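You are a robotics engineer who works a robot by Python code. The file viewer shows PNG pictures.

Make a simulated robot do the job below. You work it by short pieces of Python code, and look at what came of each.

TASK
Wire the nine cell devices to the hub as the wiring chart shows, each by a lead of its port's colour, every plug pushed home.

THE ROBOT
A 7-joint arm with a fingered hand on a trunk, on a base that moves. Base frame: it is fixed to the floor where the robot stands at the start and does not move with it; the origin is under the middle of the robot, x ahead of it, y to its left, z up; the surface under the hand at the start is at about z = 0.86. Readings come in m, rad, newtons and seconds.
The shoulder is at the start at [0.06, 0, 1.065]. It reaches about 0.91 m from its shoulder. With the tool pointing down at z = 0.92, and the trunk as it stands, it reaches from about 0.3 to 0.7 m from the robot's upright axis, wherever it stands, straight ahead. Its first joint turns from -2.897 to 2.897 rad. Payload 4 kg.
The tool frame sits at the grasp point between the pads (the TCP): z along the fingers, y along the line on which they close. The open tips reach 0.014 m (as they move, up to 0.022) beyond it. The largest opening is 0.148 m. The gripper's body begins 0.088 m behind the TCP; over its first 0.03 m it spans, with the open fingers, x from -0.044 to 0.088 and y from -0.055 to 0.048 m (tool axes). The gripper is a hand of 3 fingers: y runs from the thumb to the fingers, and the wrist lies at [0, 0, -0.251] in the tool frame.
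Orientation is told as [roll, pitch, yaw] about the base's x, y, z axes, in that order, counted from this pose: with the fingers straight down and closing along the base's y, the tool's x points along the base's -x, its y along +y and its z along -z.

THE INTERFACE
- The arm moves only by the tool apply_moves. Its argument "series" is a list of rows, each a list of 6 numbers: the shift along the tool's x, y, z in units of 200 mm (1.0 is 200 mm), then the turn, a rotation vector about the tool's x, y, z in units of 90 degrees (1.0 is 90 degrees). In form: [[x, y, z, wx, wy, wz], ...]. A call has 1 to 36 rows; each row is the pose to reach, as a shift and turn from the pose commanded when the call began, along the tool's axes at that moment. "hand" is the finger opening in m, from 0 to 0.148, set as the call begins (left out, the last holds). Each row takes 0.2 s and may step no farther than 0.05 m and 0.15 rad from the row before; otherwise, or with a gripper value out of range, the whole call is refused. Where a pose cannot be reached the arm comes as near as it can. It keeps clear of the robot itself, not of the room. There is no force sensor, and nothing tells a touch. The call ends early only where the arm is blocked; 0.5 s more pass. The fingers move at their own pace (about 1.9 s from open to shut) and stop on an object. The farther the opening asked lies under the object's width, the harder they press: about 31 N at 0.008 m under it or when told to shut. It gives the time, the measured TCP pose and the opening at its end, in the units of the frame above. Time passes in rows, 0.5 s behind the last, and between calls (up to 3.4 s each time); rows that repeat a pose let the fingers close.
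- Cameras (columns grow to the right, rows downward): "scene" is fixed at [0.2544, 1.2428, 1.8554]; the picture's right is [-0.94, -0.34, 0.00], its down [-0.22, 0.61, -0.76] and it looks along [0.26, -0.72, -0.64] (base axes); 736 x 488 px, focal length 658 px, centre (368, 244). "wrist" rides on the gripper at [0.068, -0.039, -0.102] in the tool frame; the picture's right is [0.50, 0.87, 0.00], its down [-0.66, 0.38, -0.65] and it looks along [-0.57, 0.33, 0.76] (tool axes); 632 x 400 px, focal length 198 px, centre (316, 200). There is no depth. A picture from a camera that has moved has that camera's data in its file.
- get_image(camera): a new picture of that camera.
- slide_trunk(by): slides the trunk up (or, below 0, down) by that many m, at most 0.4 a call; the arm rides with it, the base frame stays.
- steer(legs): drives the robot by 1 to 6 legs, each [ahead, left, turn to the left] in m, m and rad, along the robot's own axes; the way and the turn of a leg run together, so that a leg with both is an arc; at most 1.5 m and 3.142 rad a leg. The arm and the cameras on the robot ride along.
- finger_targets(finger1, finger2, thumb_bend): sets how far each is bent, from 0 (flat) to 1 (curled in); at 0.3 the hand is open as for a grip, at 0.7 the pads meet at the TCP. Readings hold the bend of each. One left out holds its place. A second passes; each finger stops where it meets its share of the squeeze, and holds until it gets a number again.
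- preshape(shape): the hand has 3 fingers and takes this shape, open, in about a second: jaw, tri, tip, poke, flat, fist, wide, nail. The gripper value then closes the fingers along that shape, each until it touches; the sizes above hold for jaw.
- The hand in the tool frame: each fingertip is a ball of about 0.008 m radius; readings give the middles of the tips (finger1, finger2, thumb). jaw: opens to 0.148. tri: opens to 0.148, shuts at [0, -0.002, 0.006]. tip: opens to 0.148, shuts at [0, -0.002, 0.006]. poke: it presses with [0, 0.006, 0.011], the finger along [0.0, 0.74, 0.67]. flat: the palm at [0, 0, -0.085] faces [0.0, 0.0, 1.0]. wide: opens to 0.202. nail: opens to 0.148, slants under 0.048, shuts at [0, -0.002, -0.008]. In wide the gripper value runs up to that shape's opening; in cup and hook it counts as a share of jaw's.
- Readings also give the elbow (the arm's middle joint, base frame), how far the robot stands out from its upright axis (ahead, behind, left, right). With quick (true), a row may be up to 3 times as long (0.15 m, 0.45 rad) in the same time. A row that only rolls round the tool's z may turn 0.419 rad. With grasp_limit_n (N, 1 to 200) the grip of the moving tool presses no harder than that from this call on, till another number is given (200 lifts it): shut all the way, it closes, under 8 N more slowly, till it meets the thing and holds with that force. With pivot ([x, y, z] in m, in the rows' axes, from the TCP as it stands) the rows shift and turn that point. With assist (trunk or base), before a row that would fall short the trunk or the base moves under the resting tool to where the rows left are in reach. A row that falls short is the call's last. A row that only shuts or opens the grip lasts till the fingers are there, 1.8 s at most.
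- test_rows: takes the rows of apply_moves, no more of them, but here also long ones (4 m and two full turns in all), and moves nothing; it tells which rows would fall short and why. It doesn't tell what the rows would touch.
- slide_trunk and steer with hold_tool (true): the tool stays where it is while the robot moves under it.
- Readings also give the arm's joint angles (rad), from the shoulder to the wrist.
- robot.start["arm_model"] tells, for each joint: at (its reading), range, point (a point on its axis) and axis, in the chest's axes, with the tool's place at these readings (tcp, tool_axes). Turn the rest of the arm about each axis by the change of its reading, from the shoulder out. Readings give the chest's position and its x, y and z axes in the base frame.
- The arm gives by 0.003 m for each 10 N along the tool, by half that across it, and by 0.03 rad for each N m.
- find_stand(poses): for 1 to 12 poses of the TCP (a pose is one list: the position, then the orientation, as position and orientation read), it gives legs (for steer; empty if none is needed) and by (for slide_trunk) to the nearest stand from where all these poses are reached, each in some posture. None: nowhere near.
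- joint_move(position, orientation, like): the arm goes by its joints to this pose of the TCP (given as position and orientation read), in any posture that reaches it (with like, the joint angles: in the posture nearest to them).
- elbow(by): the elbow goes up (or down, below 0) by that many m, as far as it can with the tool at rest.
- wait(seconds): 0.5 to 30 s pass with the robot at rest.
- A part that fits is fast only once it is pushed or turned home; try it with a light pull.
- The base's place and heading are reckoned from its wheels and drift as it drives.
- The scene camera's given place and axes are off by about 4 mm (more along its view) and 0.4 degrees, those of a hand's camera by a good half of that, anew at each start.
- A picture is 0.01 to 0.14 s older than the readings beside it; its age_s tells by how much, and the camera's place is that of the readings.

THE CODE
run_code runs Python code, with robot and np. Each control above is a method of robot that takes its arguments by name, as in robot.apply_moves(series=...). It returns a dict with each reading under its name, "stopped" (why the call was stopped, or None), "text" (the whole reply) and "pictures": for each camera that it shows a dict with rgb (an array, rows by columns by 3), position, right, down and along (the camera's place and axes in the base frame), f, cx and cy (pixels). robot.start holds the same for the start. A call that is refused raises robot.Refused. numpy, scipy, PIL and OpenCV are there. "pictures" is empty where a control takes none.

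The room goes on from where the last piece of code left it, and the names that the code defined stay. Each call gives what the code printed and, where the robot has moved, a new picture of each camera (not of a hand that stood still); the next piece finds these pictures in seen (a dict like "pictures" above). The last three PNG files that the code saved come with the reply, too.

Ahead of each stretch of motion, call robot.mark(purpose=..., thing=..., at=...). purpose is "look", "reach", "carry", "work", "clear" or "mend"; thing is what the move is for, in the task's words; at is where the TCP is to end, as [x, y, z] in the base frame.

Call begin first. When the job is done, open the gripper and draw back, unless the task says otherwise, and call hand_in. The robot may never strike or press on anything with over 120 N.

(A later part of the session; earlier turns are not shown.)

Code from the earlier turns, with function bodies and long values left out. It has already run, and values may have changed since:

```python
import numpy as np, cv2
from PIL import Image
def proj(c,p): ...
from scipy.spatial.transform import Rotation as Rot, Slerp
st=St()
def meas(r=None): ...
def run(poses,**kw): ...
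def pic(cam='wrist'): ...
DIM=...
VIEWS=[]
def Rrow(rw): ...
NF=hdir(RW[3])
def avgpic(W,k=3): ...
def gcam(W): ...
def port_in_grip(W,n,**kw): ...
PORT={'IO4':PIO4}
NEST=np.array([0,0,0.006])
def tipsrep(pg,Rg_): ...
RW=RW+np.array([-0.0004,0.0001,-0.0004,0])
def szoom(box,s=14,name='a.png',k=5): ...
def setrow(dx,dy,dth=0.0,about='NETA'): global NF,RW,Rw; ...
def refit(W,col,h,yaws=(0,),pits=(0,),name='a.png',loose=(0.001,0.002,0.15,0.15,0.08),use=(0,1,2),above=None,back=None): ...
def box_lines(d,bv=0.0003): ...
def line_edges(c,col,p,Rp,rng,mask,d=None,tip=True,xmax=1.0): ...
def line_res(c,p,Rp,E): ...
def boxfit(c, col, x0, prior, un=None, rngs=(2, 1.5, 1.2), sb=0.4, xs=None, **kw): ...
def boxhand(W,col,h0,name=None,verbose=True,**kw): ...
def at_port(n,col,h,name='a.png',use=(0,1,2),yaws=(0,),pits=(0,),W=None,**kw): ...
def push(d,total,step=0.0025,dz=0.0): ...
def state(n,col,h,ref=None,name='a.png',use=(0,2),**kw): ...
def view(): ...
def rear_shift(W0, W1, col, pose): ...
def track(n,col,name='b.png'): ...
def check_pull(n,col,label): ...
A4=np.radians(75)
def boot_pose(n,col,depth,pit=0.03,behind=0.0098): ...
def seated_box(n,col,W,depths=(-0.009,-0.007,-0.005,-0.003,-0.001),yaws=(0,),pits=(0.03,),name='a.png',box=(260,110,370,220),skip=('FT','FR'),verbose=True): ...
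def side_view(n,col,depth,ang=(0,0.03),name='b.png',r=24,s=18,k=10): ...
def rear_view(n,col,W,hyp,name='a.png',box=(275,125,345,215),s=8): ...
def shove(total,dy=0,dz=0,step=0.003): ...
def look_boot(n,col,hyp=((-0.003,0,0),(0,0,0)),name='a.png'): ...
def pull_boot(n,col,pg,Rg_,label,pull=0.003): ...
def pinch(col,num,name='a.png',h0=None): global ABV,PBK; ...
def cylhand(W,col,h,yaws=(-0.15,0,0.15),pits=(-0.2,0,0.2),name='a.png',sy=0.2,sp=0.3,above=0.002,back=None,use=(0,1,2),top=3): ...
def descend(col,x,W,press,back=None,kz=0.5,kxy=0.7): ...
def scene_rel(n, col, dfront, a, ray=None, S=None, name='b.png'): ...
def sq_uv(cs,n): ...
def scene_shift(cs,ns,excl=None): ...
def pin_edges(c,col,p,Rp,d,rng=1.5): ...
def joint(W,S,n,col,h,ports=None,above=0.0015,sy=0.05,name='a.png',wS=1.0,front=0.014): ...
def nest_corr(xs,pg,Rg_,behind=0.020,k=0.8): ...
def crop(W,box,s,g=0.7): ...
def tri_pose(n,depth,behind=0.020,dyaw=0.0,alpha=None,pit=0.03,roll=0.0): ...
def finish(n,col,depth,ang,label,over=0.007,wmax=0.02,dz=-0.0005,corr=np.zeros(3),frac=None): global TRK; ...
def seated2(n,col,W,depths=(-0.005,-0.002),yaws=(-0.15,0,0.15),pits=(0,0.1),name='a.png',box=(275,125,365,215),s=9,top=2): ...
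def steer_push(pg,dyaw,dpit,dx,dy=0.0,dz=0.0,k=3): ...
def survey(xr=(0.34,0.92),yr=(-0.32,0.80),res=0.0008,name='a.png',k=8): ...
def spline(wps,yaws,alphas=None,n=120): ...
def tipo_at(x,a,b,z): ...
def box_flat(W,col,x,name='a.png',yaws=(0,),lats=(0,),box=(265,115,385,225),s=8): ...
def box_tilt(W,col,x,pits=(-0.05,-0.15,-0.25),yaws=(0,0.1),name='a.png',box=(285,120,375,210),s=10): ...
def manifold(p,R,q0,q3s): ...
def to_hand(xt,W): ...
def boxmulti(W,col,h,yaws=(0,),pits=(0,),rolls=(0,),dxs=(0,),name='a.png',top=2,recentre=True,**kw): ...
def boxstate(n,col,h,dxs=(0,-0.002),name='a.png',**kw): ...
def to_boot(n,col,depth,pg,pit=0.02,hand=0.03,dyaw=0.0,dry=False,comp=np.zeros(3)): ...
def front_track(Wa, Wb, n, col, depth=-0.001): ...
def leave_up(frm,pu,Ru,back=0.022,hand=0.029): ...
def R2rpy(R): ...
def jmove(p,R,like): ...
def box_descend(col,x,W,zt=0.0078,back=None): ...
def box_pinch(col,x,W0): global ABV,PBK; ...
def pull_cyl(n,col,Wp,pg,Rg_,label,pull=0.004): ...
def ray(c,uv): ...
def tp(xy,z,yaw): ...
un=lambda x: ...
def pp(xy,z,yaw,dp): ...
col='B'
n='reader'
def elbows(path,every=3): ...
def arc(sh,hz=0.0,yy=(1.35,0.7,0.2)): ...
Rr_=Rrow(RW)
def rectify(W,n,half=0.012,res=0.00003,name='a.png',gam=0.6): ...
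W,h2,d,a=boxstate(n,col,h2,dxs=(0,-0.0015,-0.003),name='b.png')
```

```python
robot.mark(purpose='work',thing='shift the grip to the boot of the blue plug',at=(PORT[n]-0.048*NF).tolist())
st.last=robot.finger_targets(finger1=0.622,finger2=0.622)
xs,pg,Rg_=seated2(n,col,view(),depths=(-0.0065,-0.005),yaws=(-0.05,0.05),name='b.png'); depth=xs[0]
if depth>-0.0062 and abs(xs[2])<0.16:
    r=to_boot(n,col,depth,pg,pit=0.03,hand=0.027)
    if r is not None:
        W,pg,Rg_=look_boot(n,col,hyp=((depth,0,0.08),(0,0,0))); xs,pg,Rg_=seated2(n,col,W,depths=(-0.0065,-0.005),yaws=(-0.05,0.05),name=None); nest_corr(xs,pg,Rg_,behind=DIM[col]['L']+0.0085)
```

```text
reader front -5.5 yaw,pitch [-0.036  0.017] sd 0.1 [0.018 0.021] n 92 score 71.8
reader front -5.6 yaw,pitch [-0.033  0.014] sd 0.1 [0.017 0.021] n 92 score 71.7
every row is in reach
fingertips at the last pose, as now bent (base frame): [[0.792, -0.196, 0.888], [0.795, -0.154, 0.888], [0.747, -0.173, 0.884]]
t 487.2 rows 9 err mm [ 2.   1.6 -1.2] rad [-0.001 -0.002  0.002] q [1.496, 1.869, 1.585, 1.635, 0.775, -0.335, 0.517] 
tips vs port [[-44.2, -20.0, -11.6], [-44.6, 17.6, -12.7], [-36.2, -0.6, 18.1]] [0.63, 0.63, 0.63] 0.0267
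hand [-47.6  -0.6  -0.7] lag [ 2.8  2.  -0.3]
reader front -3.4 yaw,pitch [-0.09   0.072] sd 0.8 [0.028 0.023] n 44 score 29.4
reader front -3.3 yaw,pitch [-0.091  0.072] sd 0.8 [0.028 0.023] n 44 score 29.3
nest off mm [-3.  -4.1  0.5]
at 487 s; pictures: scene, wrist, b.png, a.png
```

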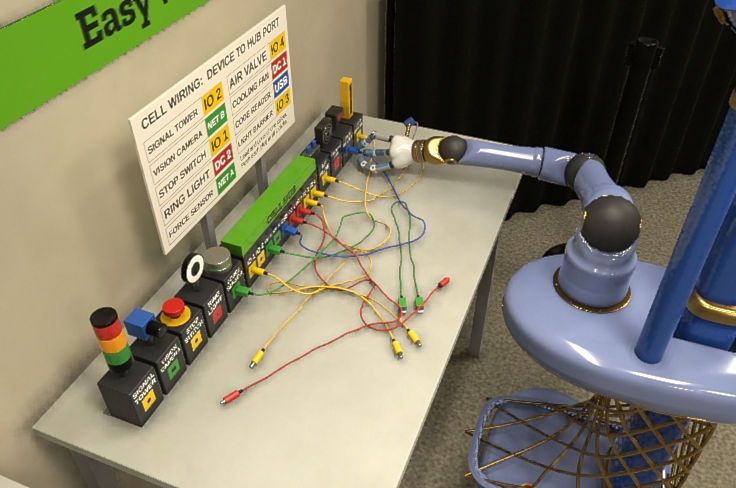

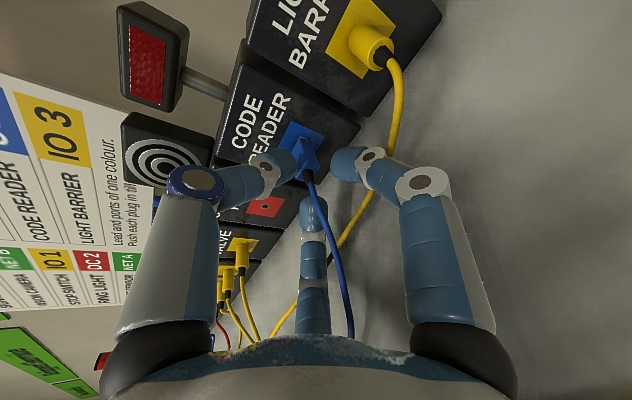

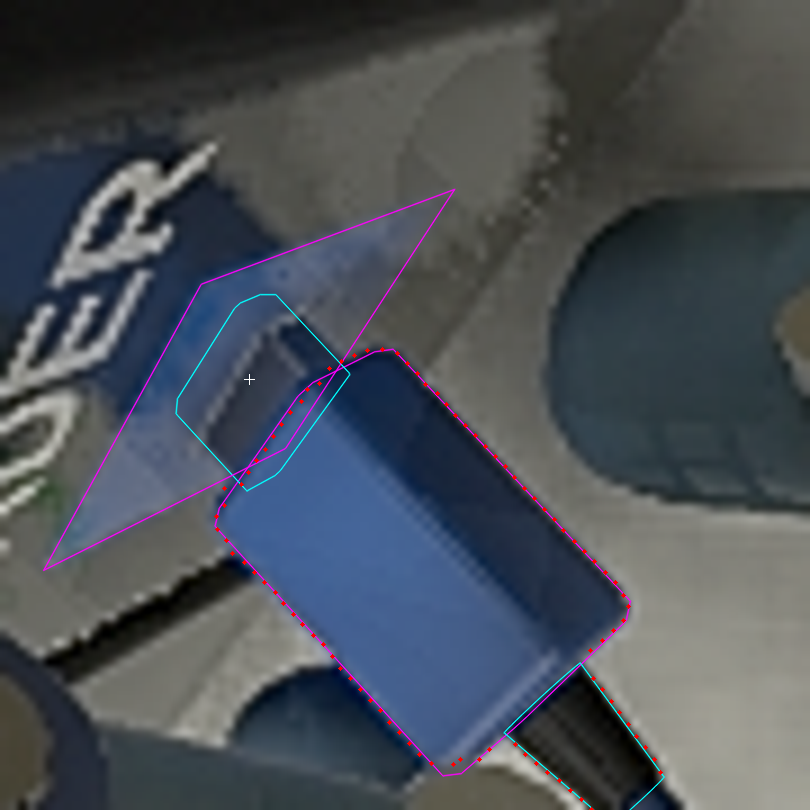

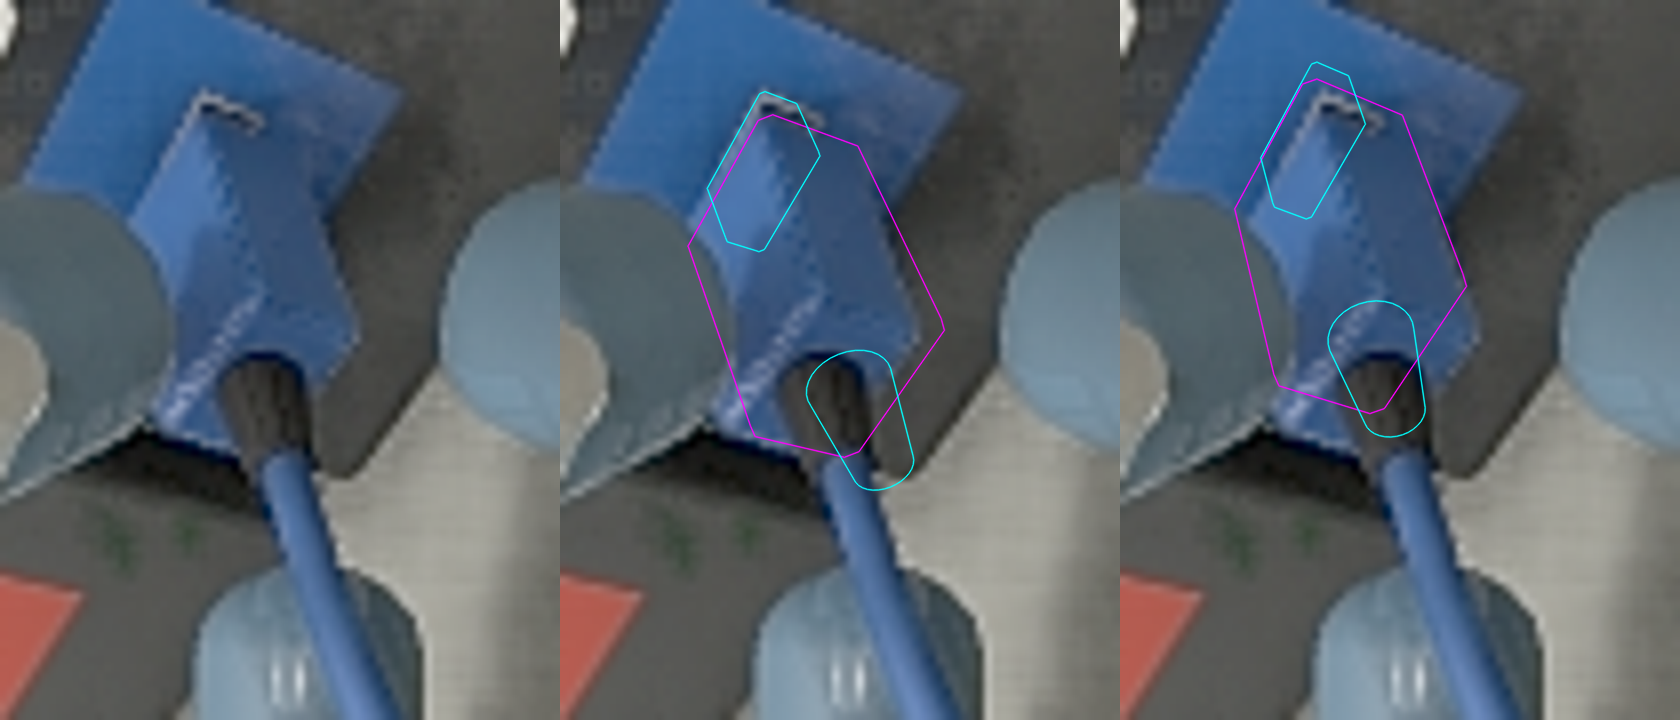

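```python
robot.mark(purpose='work',thing='push the blue plug home in the code reader',at=(st.p+0.015*NF).tolist())
run([(st.p+Rr_@np.array([0.0003,0.0018,0.002]),st.R)]*3,hand=0.0)
Wa,pg,Rg_=look_boot(n,col,hyp=((depth,-0.04,0.03),(0,0,0)))
```

```text
t 488.3 rows 3 err mm [ 1.4  1.1 -1.3] rad [ 0.001 -0.001  0.002] q [1.494, 1.873, 1.592, 1.644, 0.768, -0.347, 0.52] 
tips vs port [[-43.4, -7.1, -4.9], [-43.9, 11.3, -5.9], [-39.9, 1.8, 8.8]] [0.69, 0.68, 0.7] 0.0021
hand [-47.9   1.4   1.5] lag [ 2.1  2.1 -0.1]
at 489 s; pictures: scene, wrist, a.png
```

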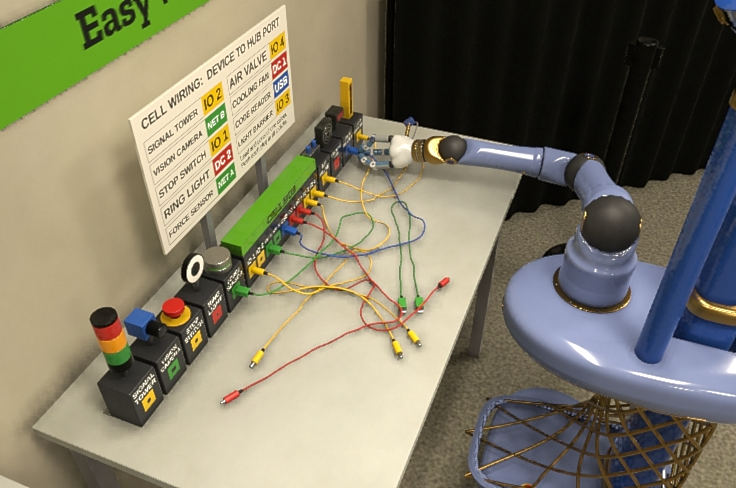

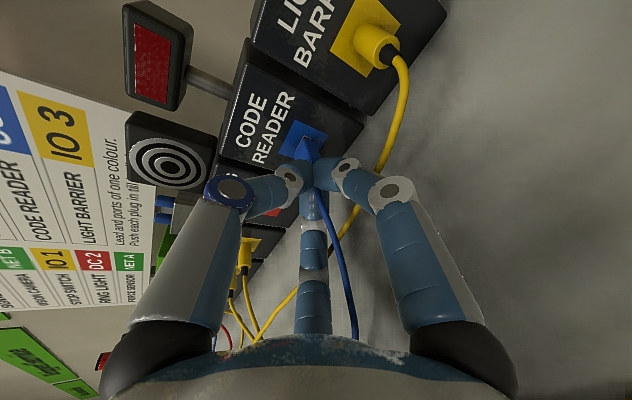

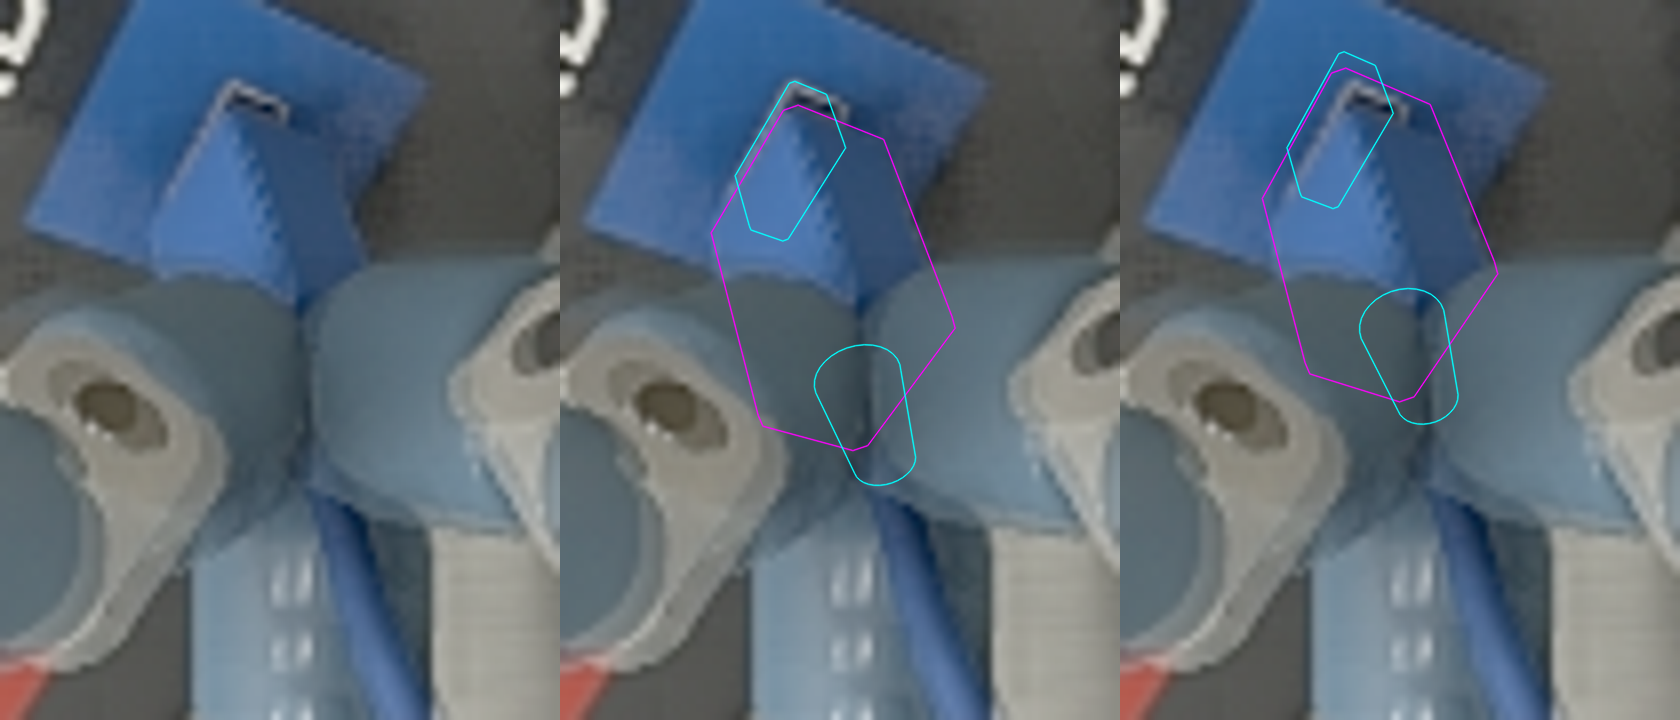

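```python
shove(0.017,-0.0015,0.0012)
Wb,pg,Rg_=look_boot(n,col,hyp=((-0.003,0,0.0),(0,0,0)))
print(front_track(Wa,Wb,n,col,-0.003))
```

```text
t 490.3 rows 6 err mm [-8.5  0.8  0.5] rad [-0.    -0.    -0.003] q [1.466, 1.855, 1.59, 1.604, 0.784, -0.333, 0.524] 
tips vs port [[-37.0, -9.4, 4.4], [-37.4, 3.4, -3.6], [-35.5, -2.3, 8.2]] [0.71, 0.7, 0.71] 0.0011
hand [-41.   -2.9   4.2] lag [-8.  -0.6  1.5]
[-4.2, -0.57]
at 490 s; pictures: scene, wrist, a.png
```

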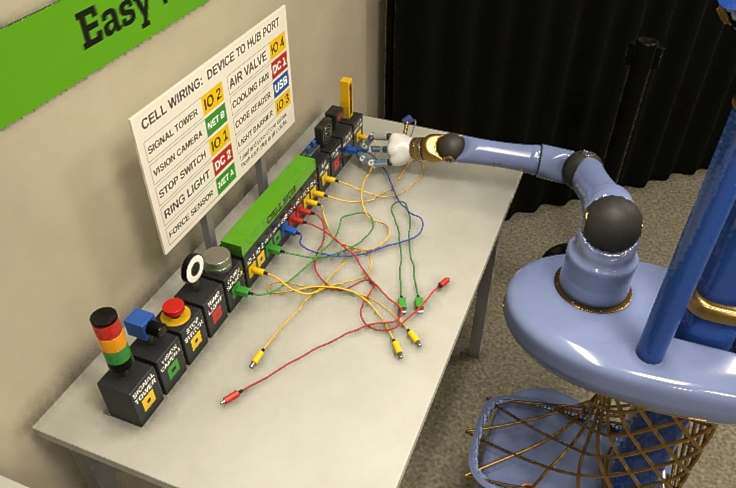

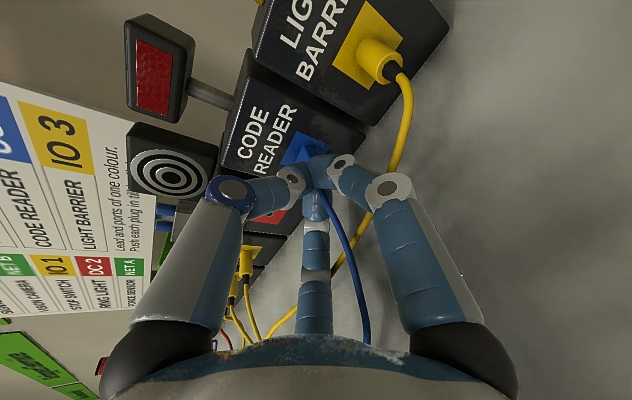

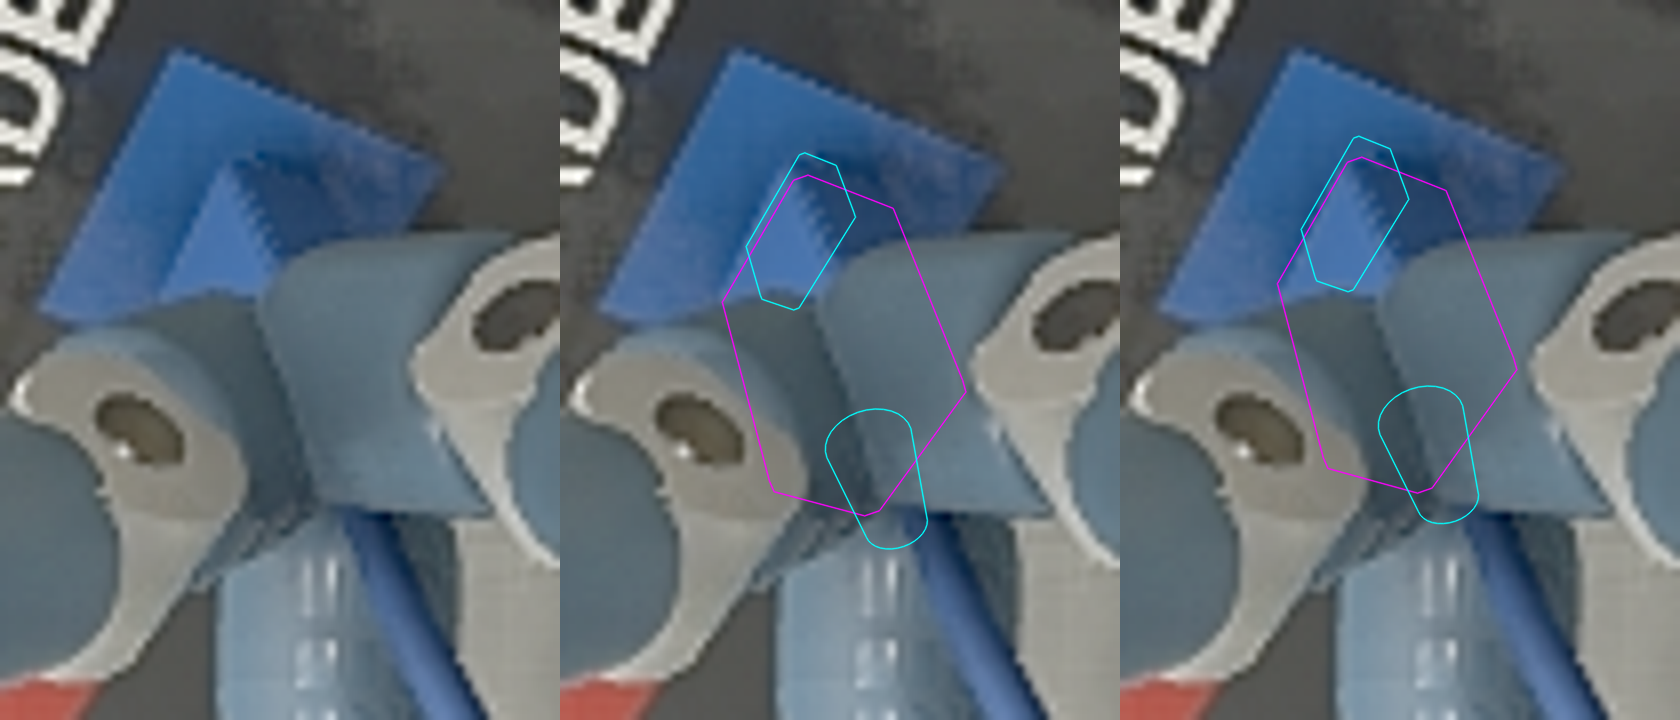

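```python
Wc,pg,Rg_=pull_boot(n,col,pg,Rg_,'the code reader',0.005)
print(front_track(Wb,Wc,n,col,-0.001))
S=survey(name='b.png')
```

```text
t 491.2 rows 2 err mm [3.9 5.2 0.5] rad [-0.    -0.006  0.009] q [1.482, 1.855, 1.585, 1.628, 0.782, -0.33, 0.525] 
tips vs port [[-37.9, -3.5, 8.9], [-44.5, -3.0, -1.0], [-39.2, 3.9, 5.8]] [0.72, 0.76, 0.73] 0.0001
hand [-42.7   3.7   4.6] lag [3.3 6.2 1.1]
[-0.56, -3.31]
at 491 s; pictures: scene, wrist, a.png, b.png
```

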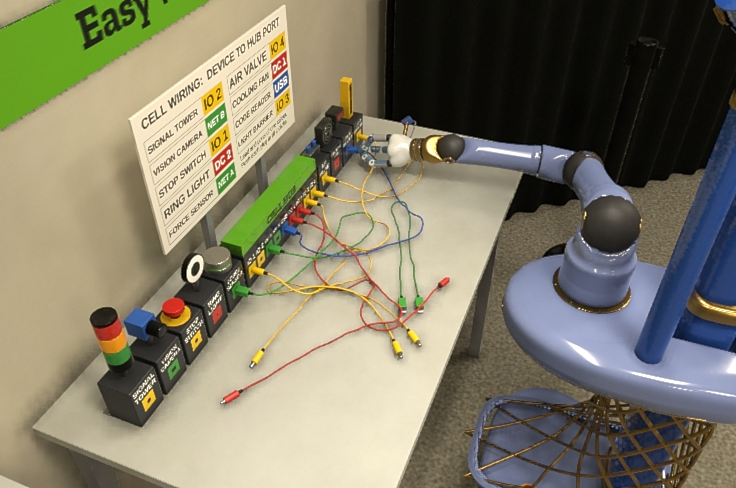

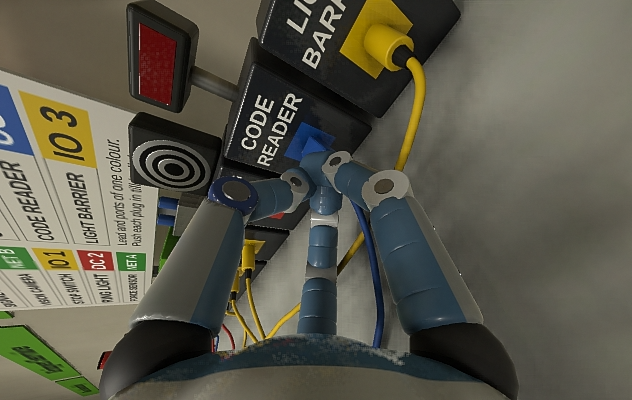

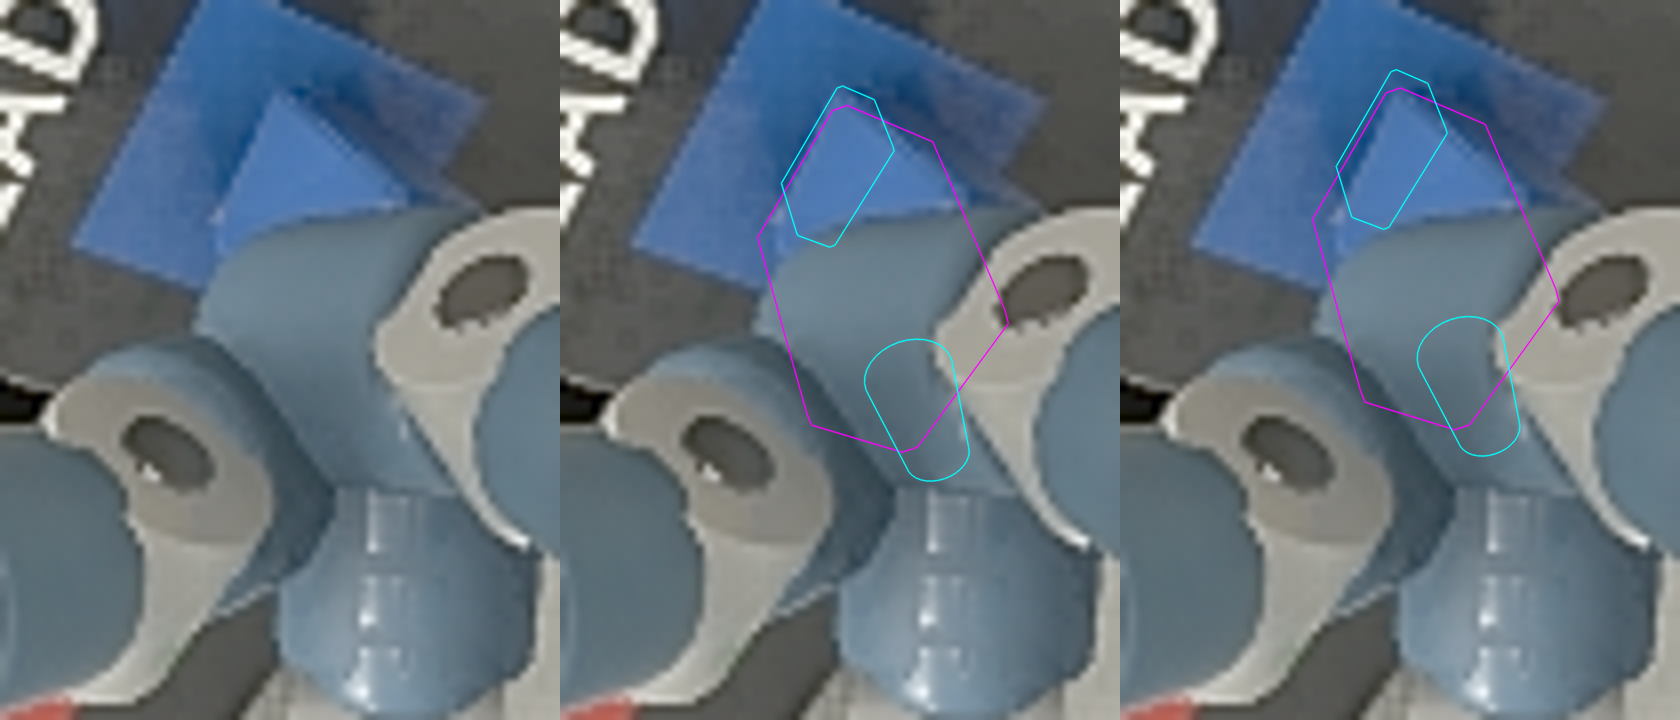

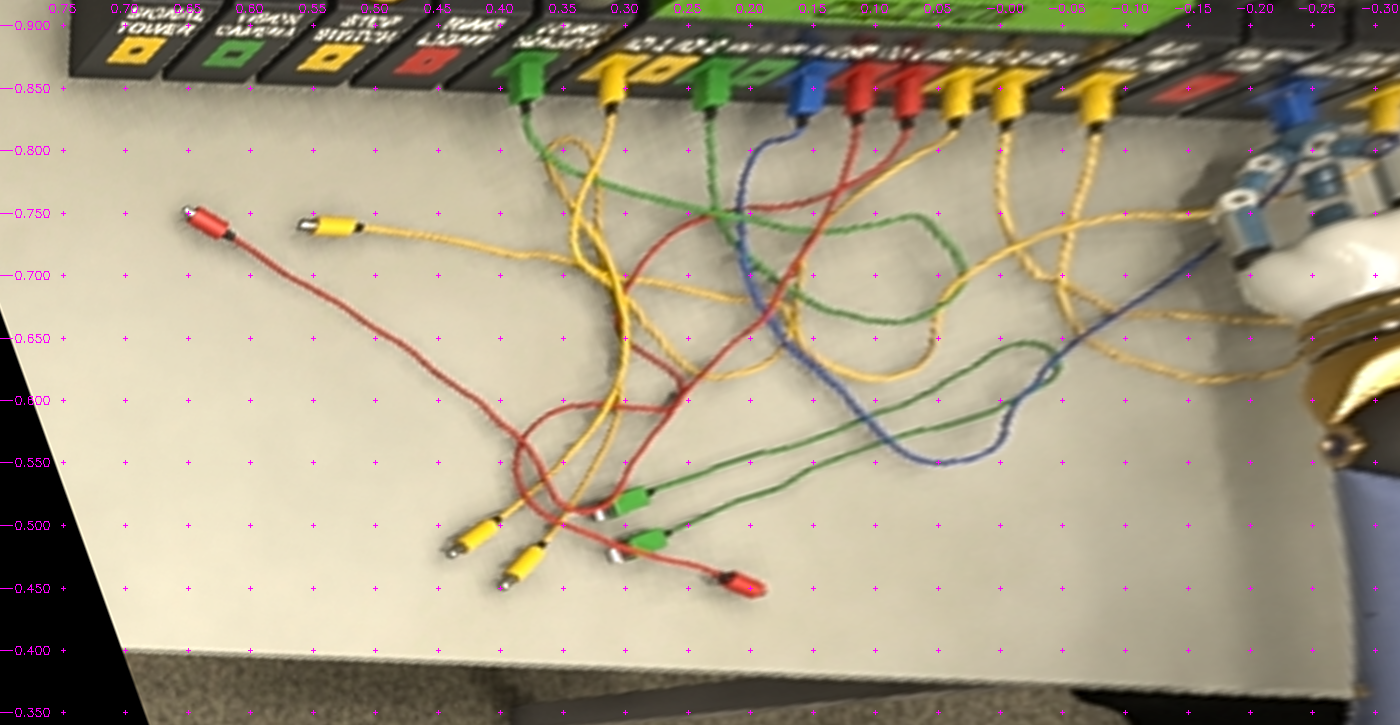

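```python
import inspect
print(DIM, NEST, A4)
W=view()
c=gcam(W)
Image.fromarray(c['rgb']).crop((200,60,460,300)).resize((1040,960),Image.BICUBIC).save('b.png')
side_view('reader','B',0.0)
```

```text
{'Y': {'kind': 'cyl', 'L': 0.028, 'w': 0.014, 'h': 0.014, 'tl': 0.011, 'tw': 0.008, 'th': 0.008, 'bl': 0.0102, 'b0': 0.0076, 'b1': 0.0052}, 'R': {'kind': 'cyl', 'L': np.float64(0.02844604126121385), 'w': np.float64(0.014099207934366892), 'h': np.float64(0.014099207934366892), 'tl': np.float64(0.008418210626978336), 'tw': np.float64(0.0050504301868787675), 'th': np.float64(0.0050504301868787675), 'bl': 0.0102, 'b0': 0.0076, 'b1': 0.0052}, 'G': {'kind': 'box', 'L': 0.0274, 'w': 0.0166, 'h': 0.0138, 'tl': 0.012, 'tw': 0.011, 'th': 0.009, 'bl': 0.0102, 'b0': 0.0076, 'b1': 0.0052}, 'B': {'kind': 'box', 'L': 0.0271, 'w': 0.0167, 'h': 0.0114, 'tl': 0.0089, 'tw': 0.0122, 'th': 0.0044, 'bl': 0.0102, 'b0': 0.0076, 'b1': 0.0052}} [0.    0.    0.006] 1.3089969389957472
at 491 s; pictures: b.png
```

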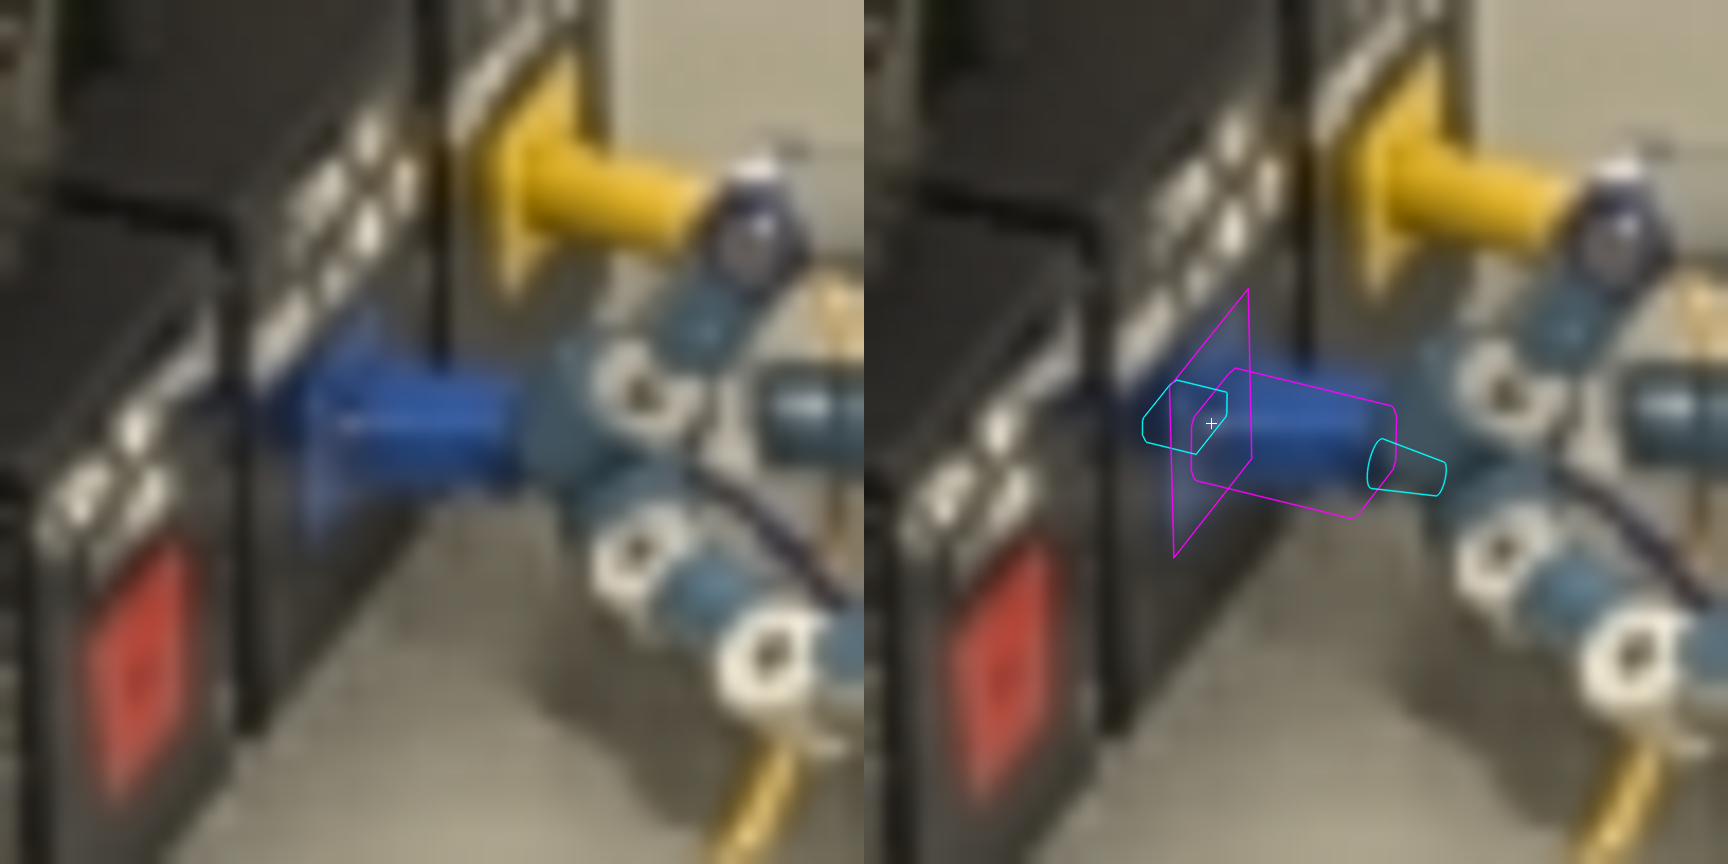

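```python
c=gcam(W); im=(255*(c['rgb']/255.)**0.65).astype(np.uint8)
Image.fromarray(im).crop((230,100,420,280)).resize((1140,1080),Image.BICUBIC).save('b.png')
xs,pg,Rg_=seated2('reader','B',W,yaws=(-0.2,0,0.2),pits=(-0.2,0,0.15),top=4)
tipsrep(pg,Rg_); print('hand',(-Rg_.T@pg*1e3).round(1),'cmd',(Rrow(RW).T@(st.p-PORT['reader'])*1e3).round(1))
```

```text
reader front -5.6 yaw,pitch [ 0.109 -0.125] sd 2.7 [0.077 0.102] n 23 score 14.7
reader front -5.1 yaw,pitch [ 0.105 -0.108] sd 2.5 [0.078 0.107] n 22 score 14.5
reader front -4.8 yaw,pitch [ 0.108 -0.093] sd 2.5 [0.075 0.112] n 21 score 14.4
reader front -5.3 yaw,pitch [ 0.116 -0.106] sd 2.8 [0.08  0.114] n 23 score 14.1
tips vs port [[-37.9, -3.5, 8.9], [-44.5, -3.0, -0.9], [-39.2, 3.9, 5.8]] [0.72, 0.76, 0.73] 0.0001
hand [-42.7   3.7   4.7] cmd [-46.   -2.6   3.5]
at 491 s; pictures: b.png, a.png
```

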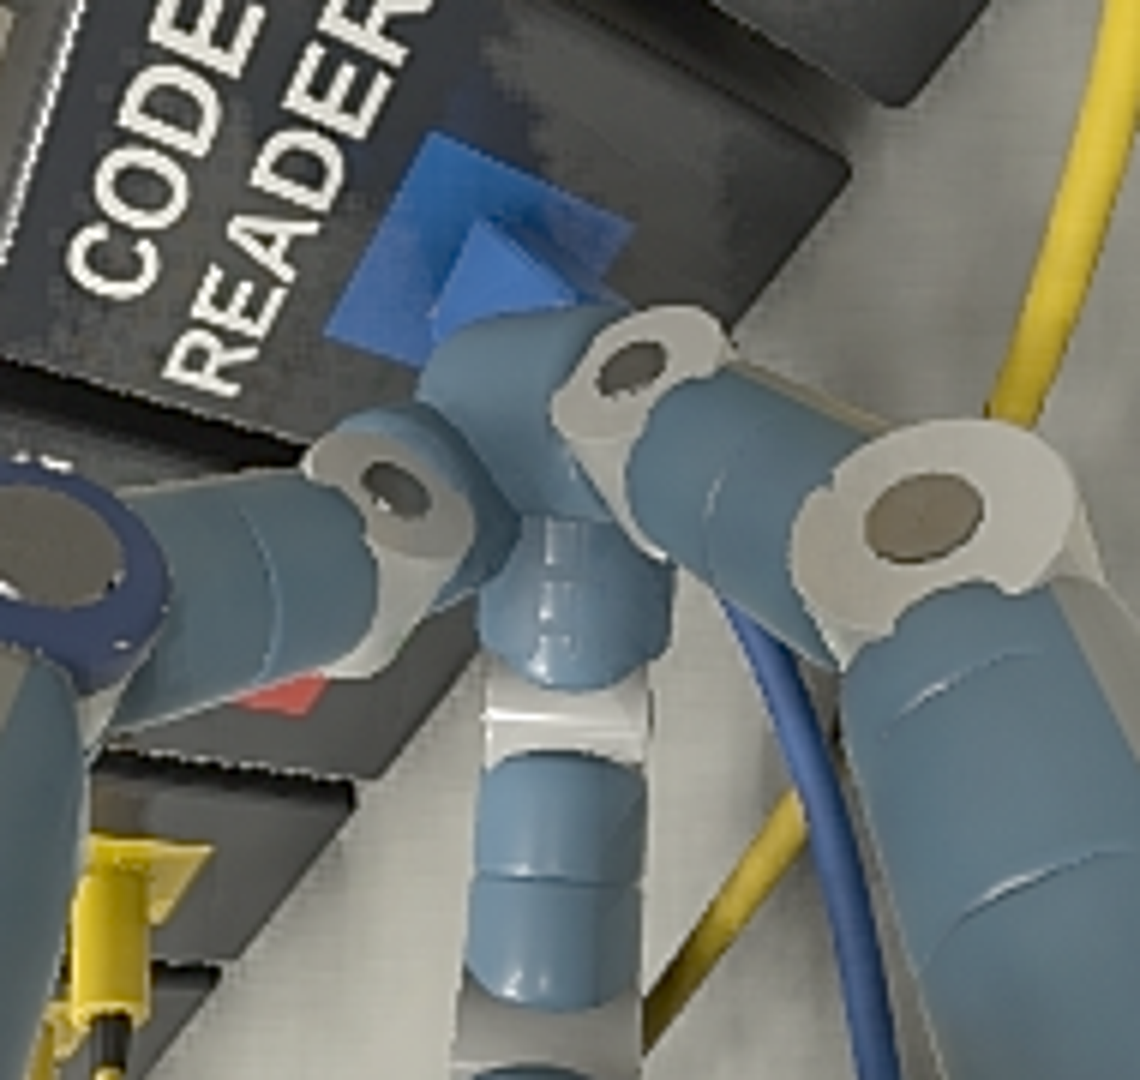

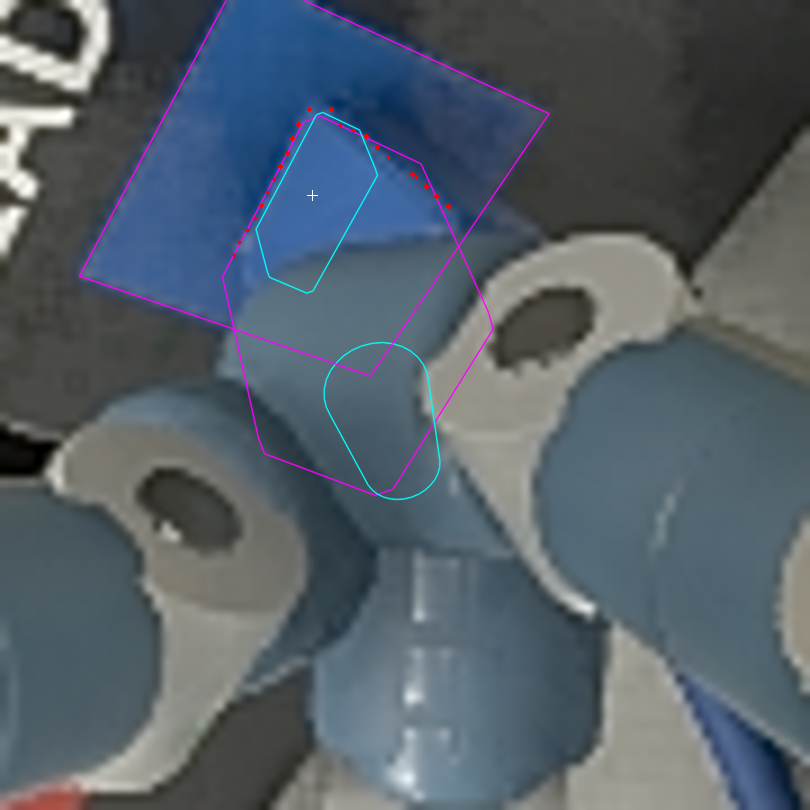

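```python
pm,Rm=meas(st.last); print('true lag',(Rrow(RW).T@(pm-st.p)*1e3).round(1),Rot.from_matrix(Rm@st.R.T).as_rotvec().round(3))
Rr=Rrow(RW); port=PORT['reader']
pA=st.p+Rr@np.array([-0.001,0.007,0.004]); pB=st.p+Rr@np.array([-0.006,0.007,0.011])
robot.mark(purpose='mend',thing='blue plug at the code reader: ease the fingers off its boot',at=pB.tolist())
run([(pA,st.R),(pB,st.R)])
W=view(); xs,pg,Rg_=seated2('reader','B',W,yaws=(-0.2,0,0.2),pits=(-0.2,0,0.15),top=3)
tipsrep(pg,Rg_); print('hand',(-Rg_.T@pg*1e3).round(1),'cmd',(Rrow(RW).T@(st.p-PORT['reader'])*1e3).round(1))
side_view('reader','B',0.0);
```

```text
true lag [3.8 5.4 0.5] [-0.    -0.006  0.009]
t 492.1 rows 2 err mm [ 4.9  1.8 -1.6] rad [-0.001  0.001  0.005] q [1.497, 1.819, 1.574, 1.67, 0.742, -0.347, 0.607] 
reader front -4.5 yaw,pitch [ 0.06  -0.117] sd 3.0 [0.103 0.128] n 17 score 9.5
reader front -4.5 yaw,pitch [ 0.061 -0.118] sd 3.0 [0.103 0.128] n 17 score 9.4
reader front -4.6 yaw,pitch [ 0.063 -0.117] sd 3.0 [0.103 0.128] n 17 score 9.4
tips vs port [[-45.4, 3.0, 28.6], [-59.0, -13.9, 9.5], [-55.5, 6.2, 4.2]] [0.76, 0.81, 0.92] 0.0001
hand [-48.5   6.5  14.1] cmd [-52.    4.4  14.5]
at 499 s; pictures: scene, wrist, a.png, b.png
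```

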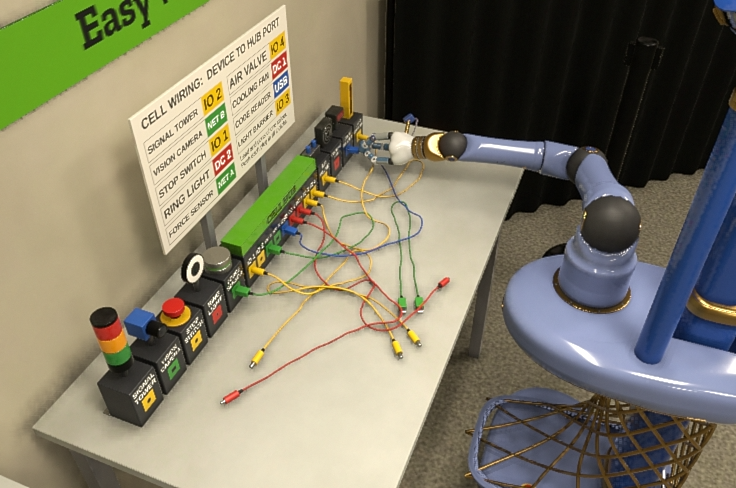

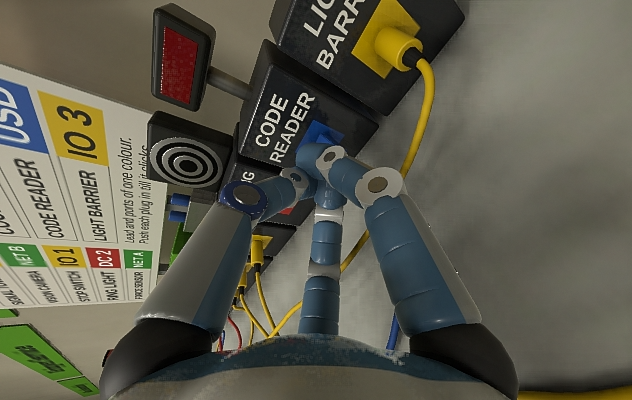

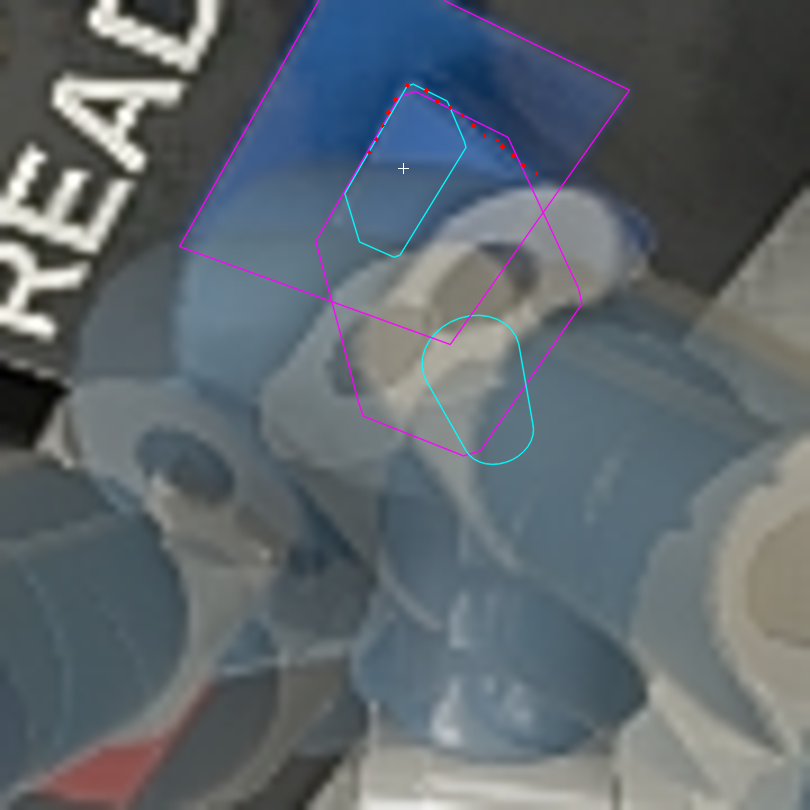

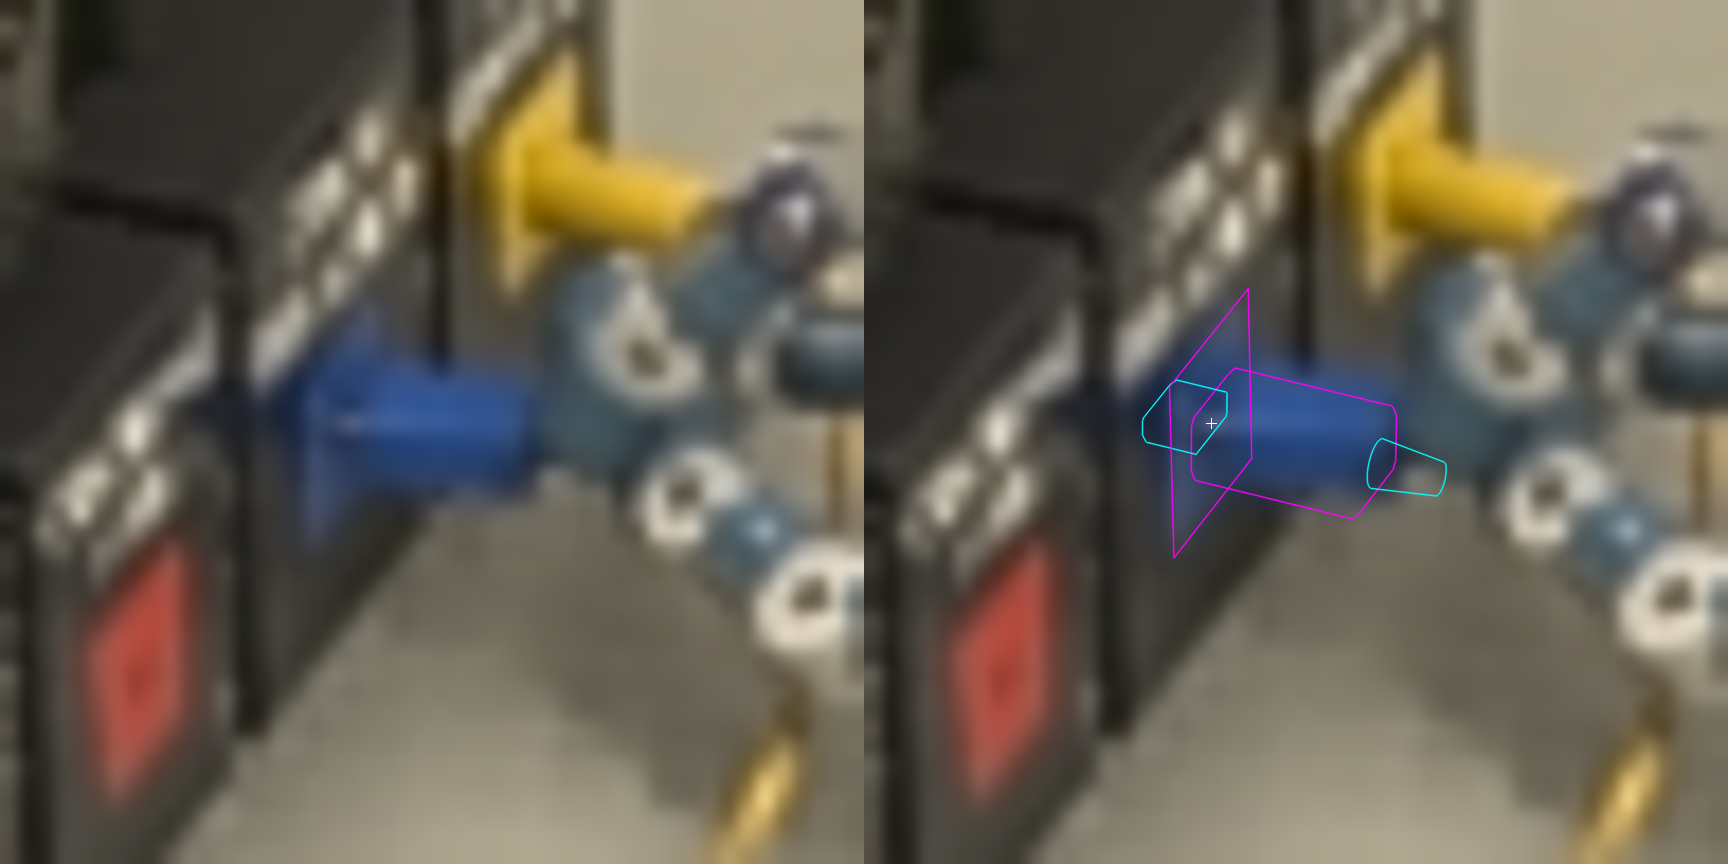

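```python
Wn=pic('wrist'); im=(255*(Wn['rgb']/255.)**0.65).astype(np.uint8)
Image.fromarray(im).crop((230,100,450,380)).resize((880,1120),Image.BICUBIC).save('b.png')
szoom((330,105,430,205),s=10,name='a.png');
print(st.last['text'])
```

```text
t: 492.1
position: [0.7774, -0.1679, 0.9142]
orientation: [-1.308, 0.001, 1.539]
width: 0.0001
shape: jaw
bend: [0.76, 0.81, 0.92]
fingertips: [[0.0035, -0.0148, -0.0007], [0.0203, 0.0072, -0.0091], [0.0003, 0.0114, -0.0042]]
joint angles: [1.497, 1.819, 1.574, 1.67, 0.742, -0.347, 0.607]
elbow: [0.2051, -0.1779, 0.9795]
joints allow a turn about the tool's z of: [2.793, -6.283]
trunk travel left (down, up): [-0.499, 0.091]
robot x, y, heading: [0.0906, 0.1467, -0.005]
stands out: [0.703, 0.336, 0.33, 0.401]
chest position: [0.0898, 0.146, 1.0615]
chest axes: [[1.0, -0.0057, -0.0002], [0.0057, 1.0, 0.0001], [0.0002, -0.0001, 1.0]]
at 503 s; pictures: b.png, a.png
```

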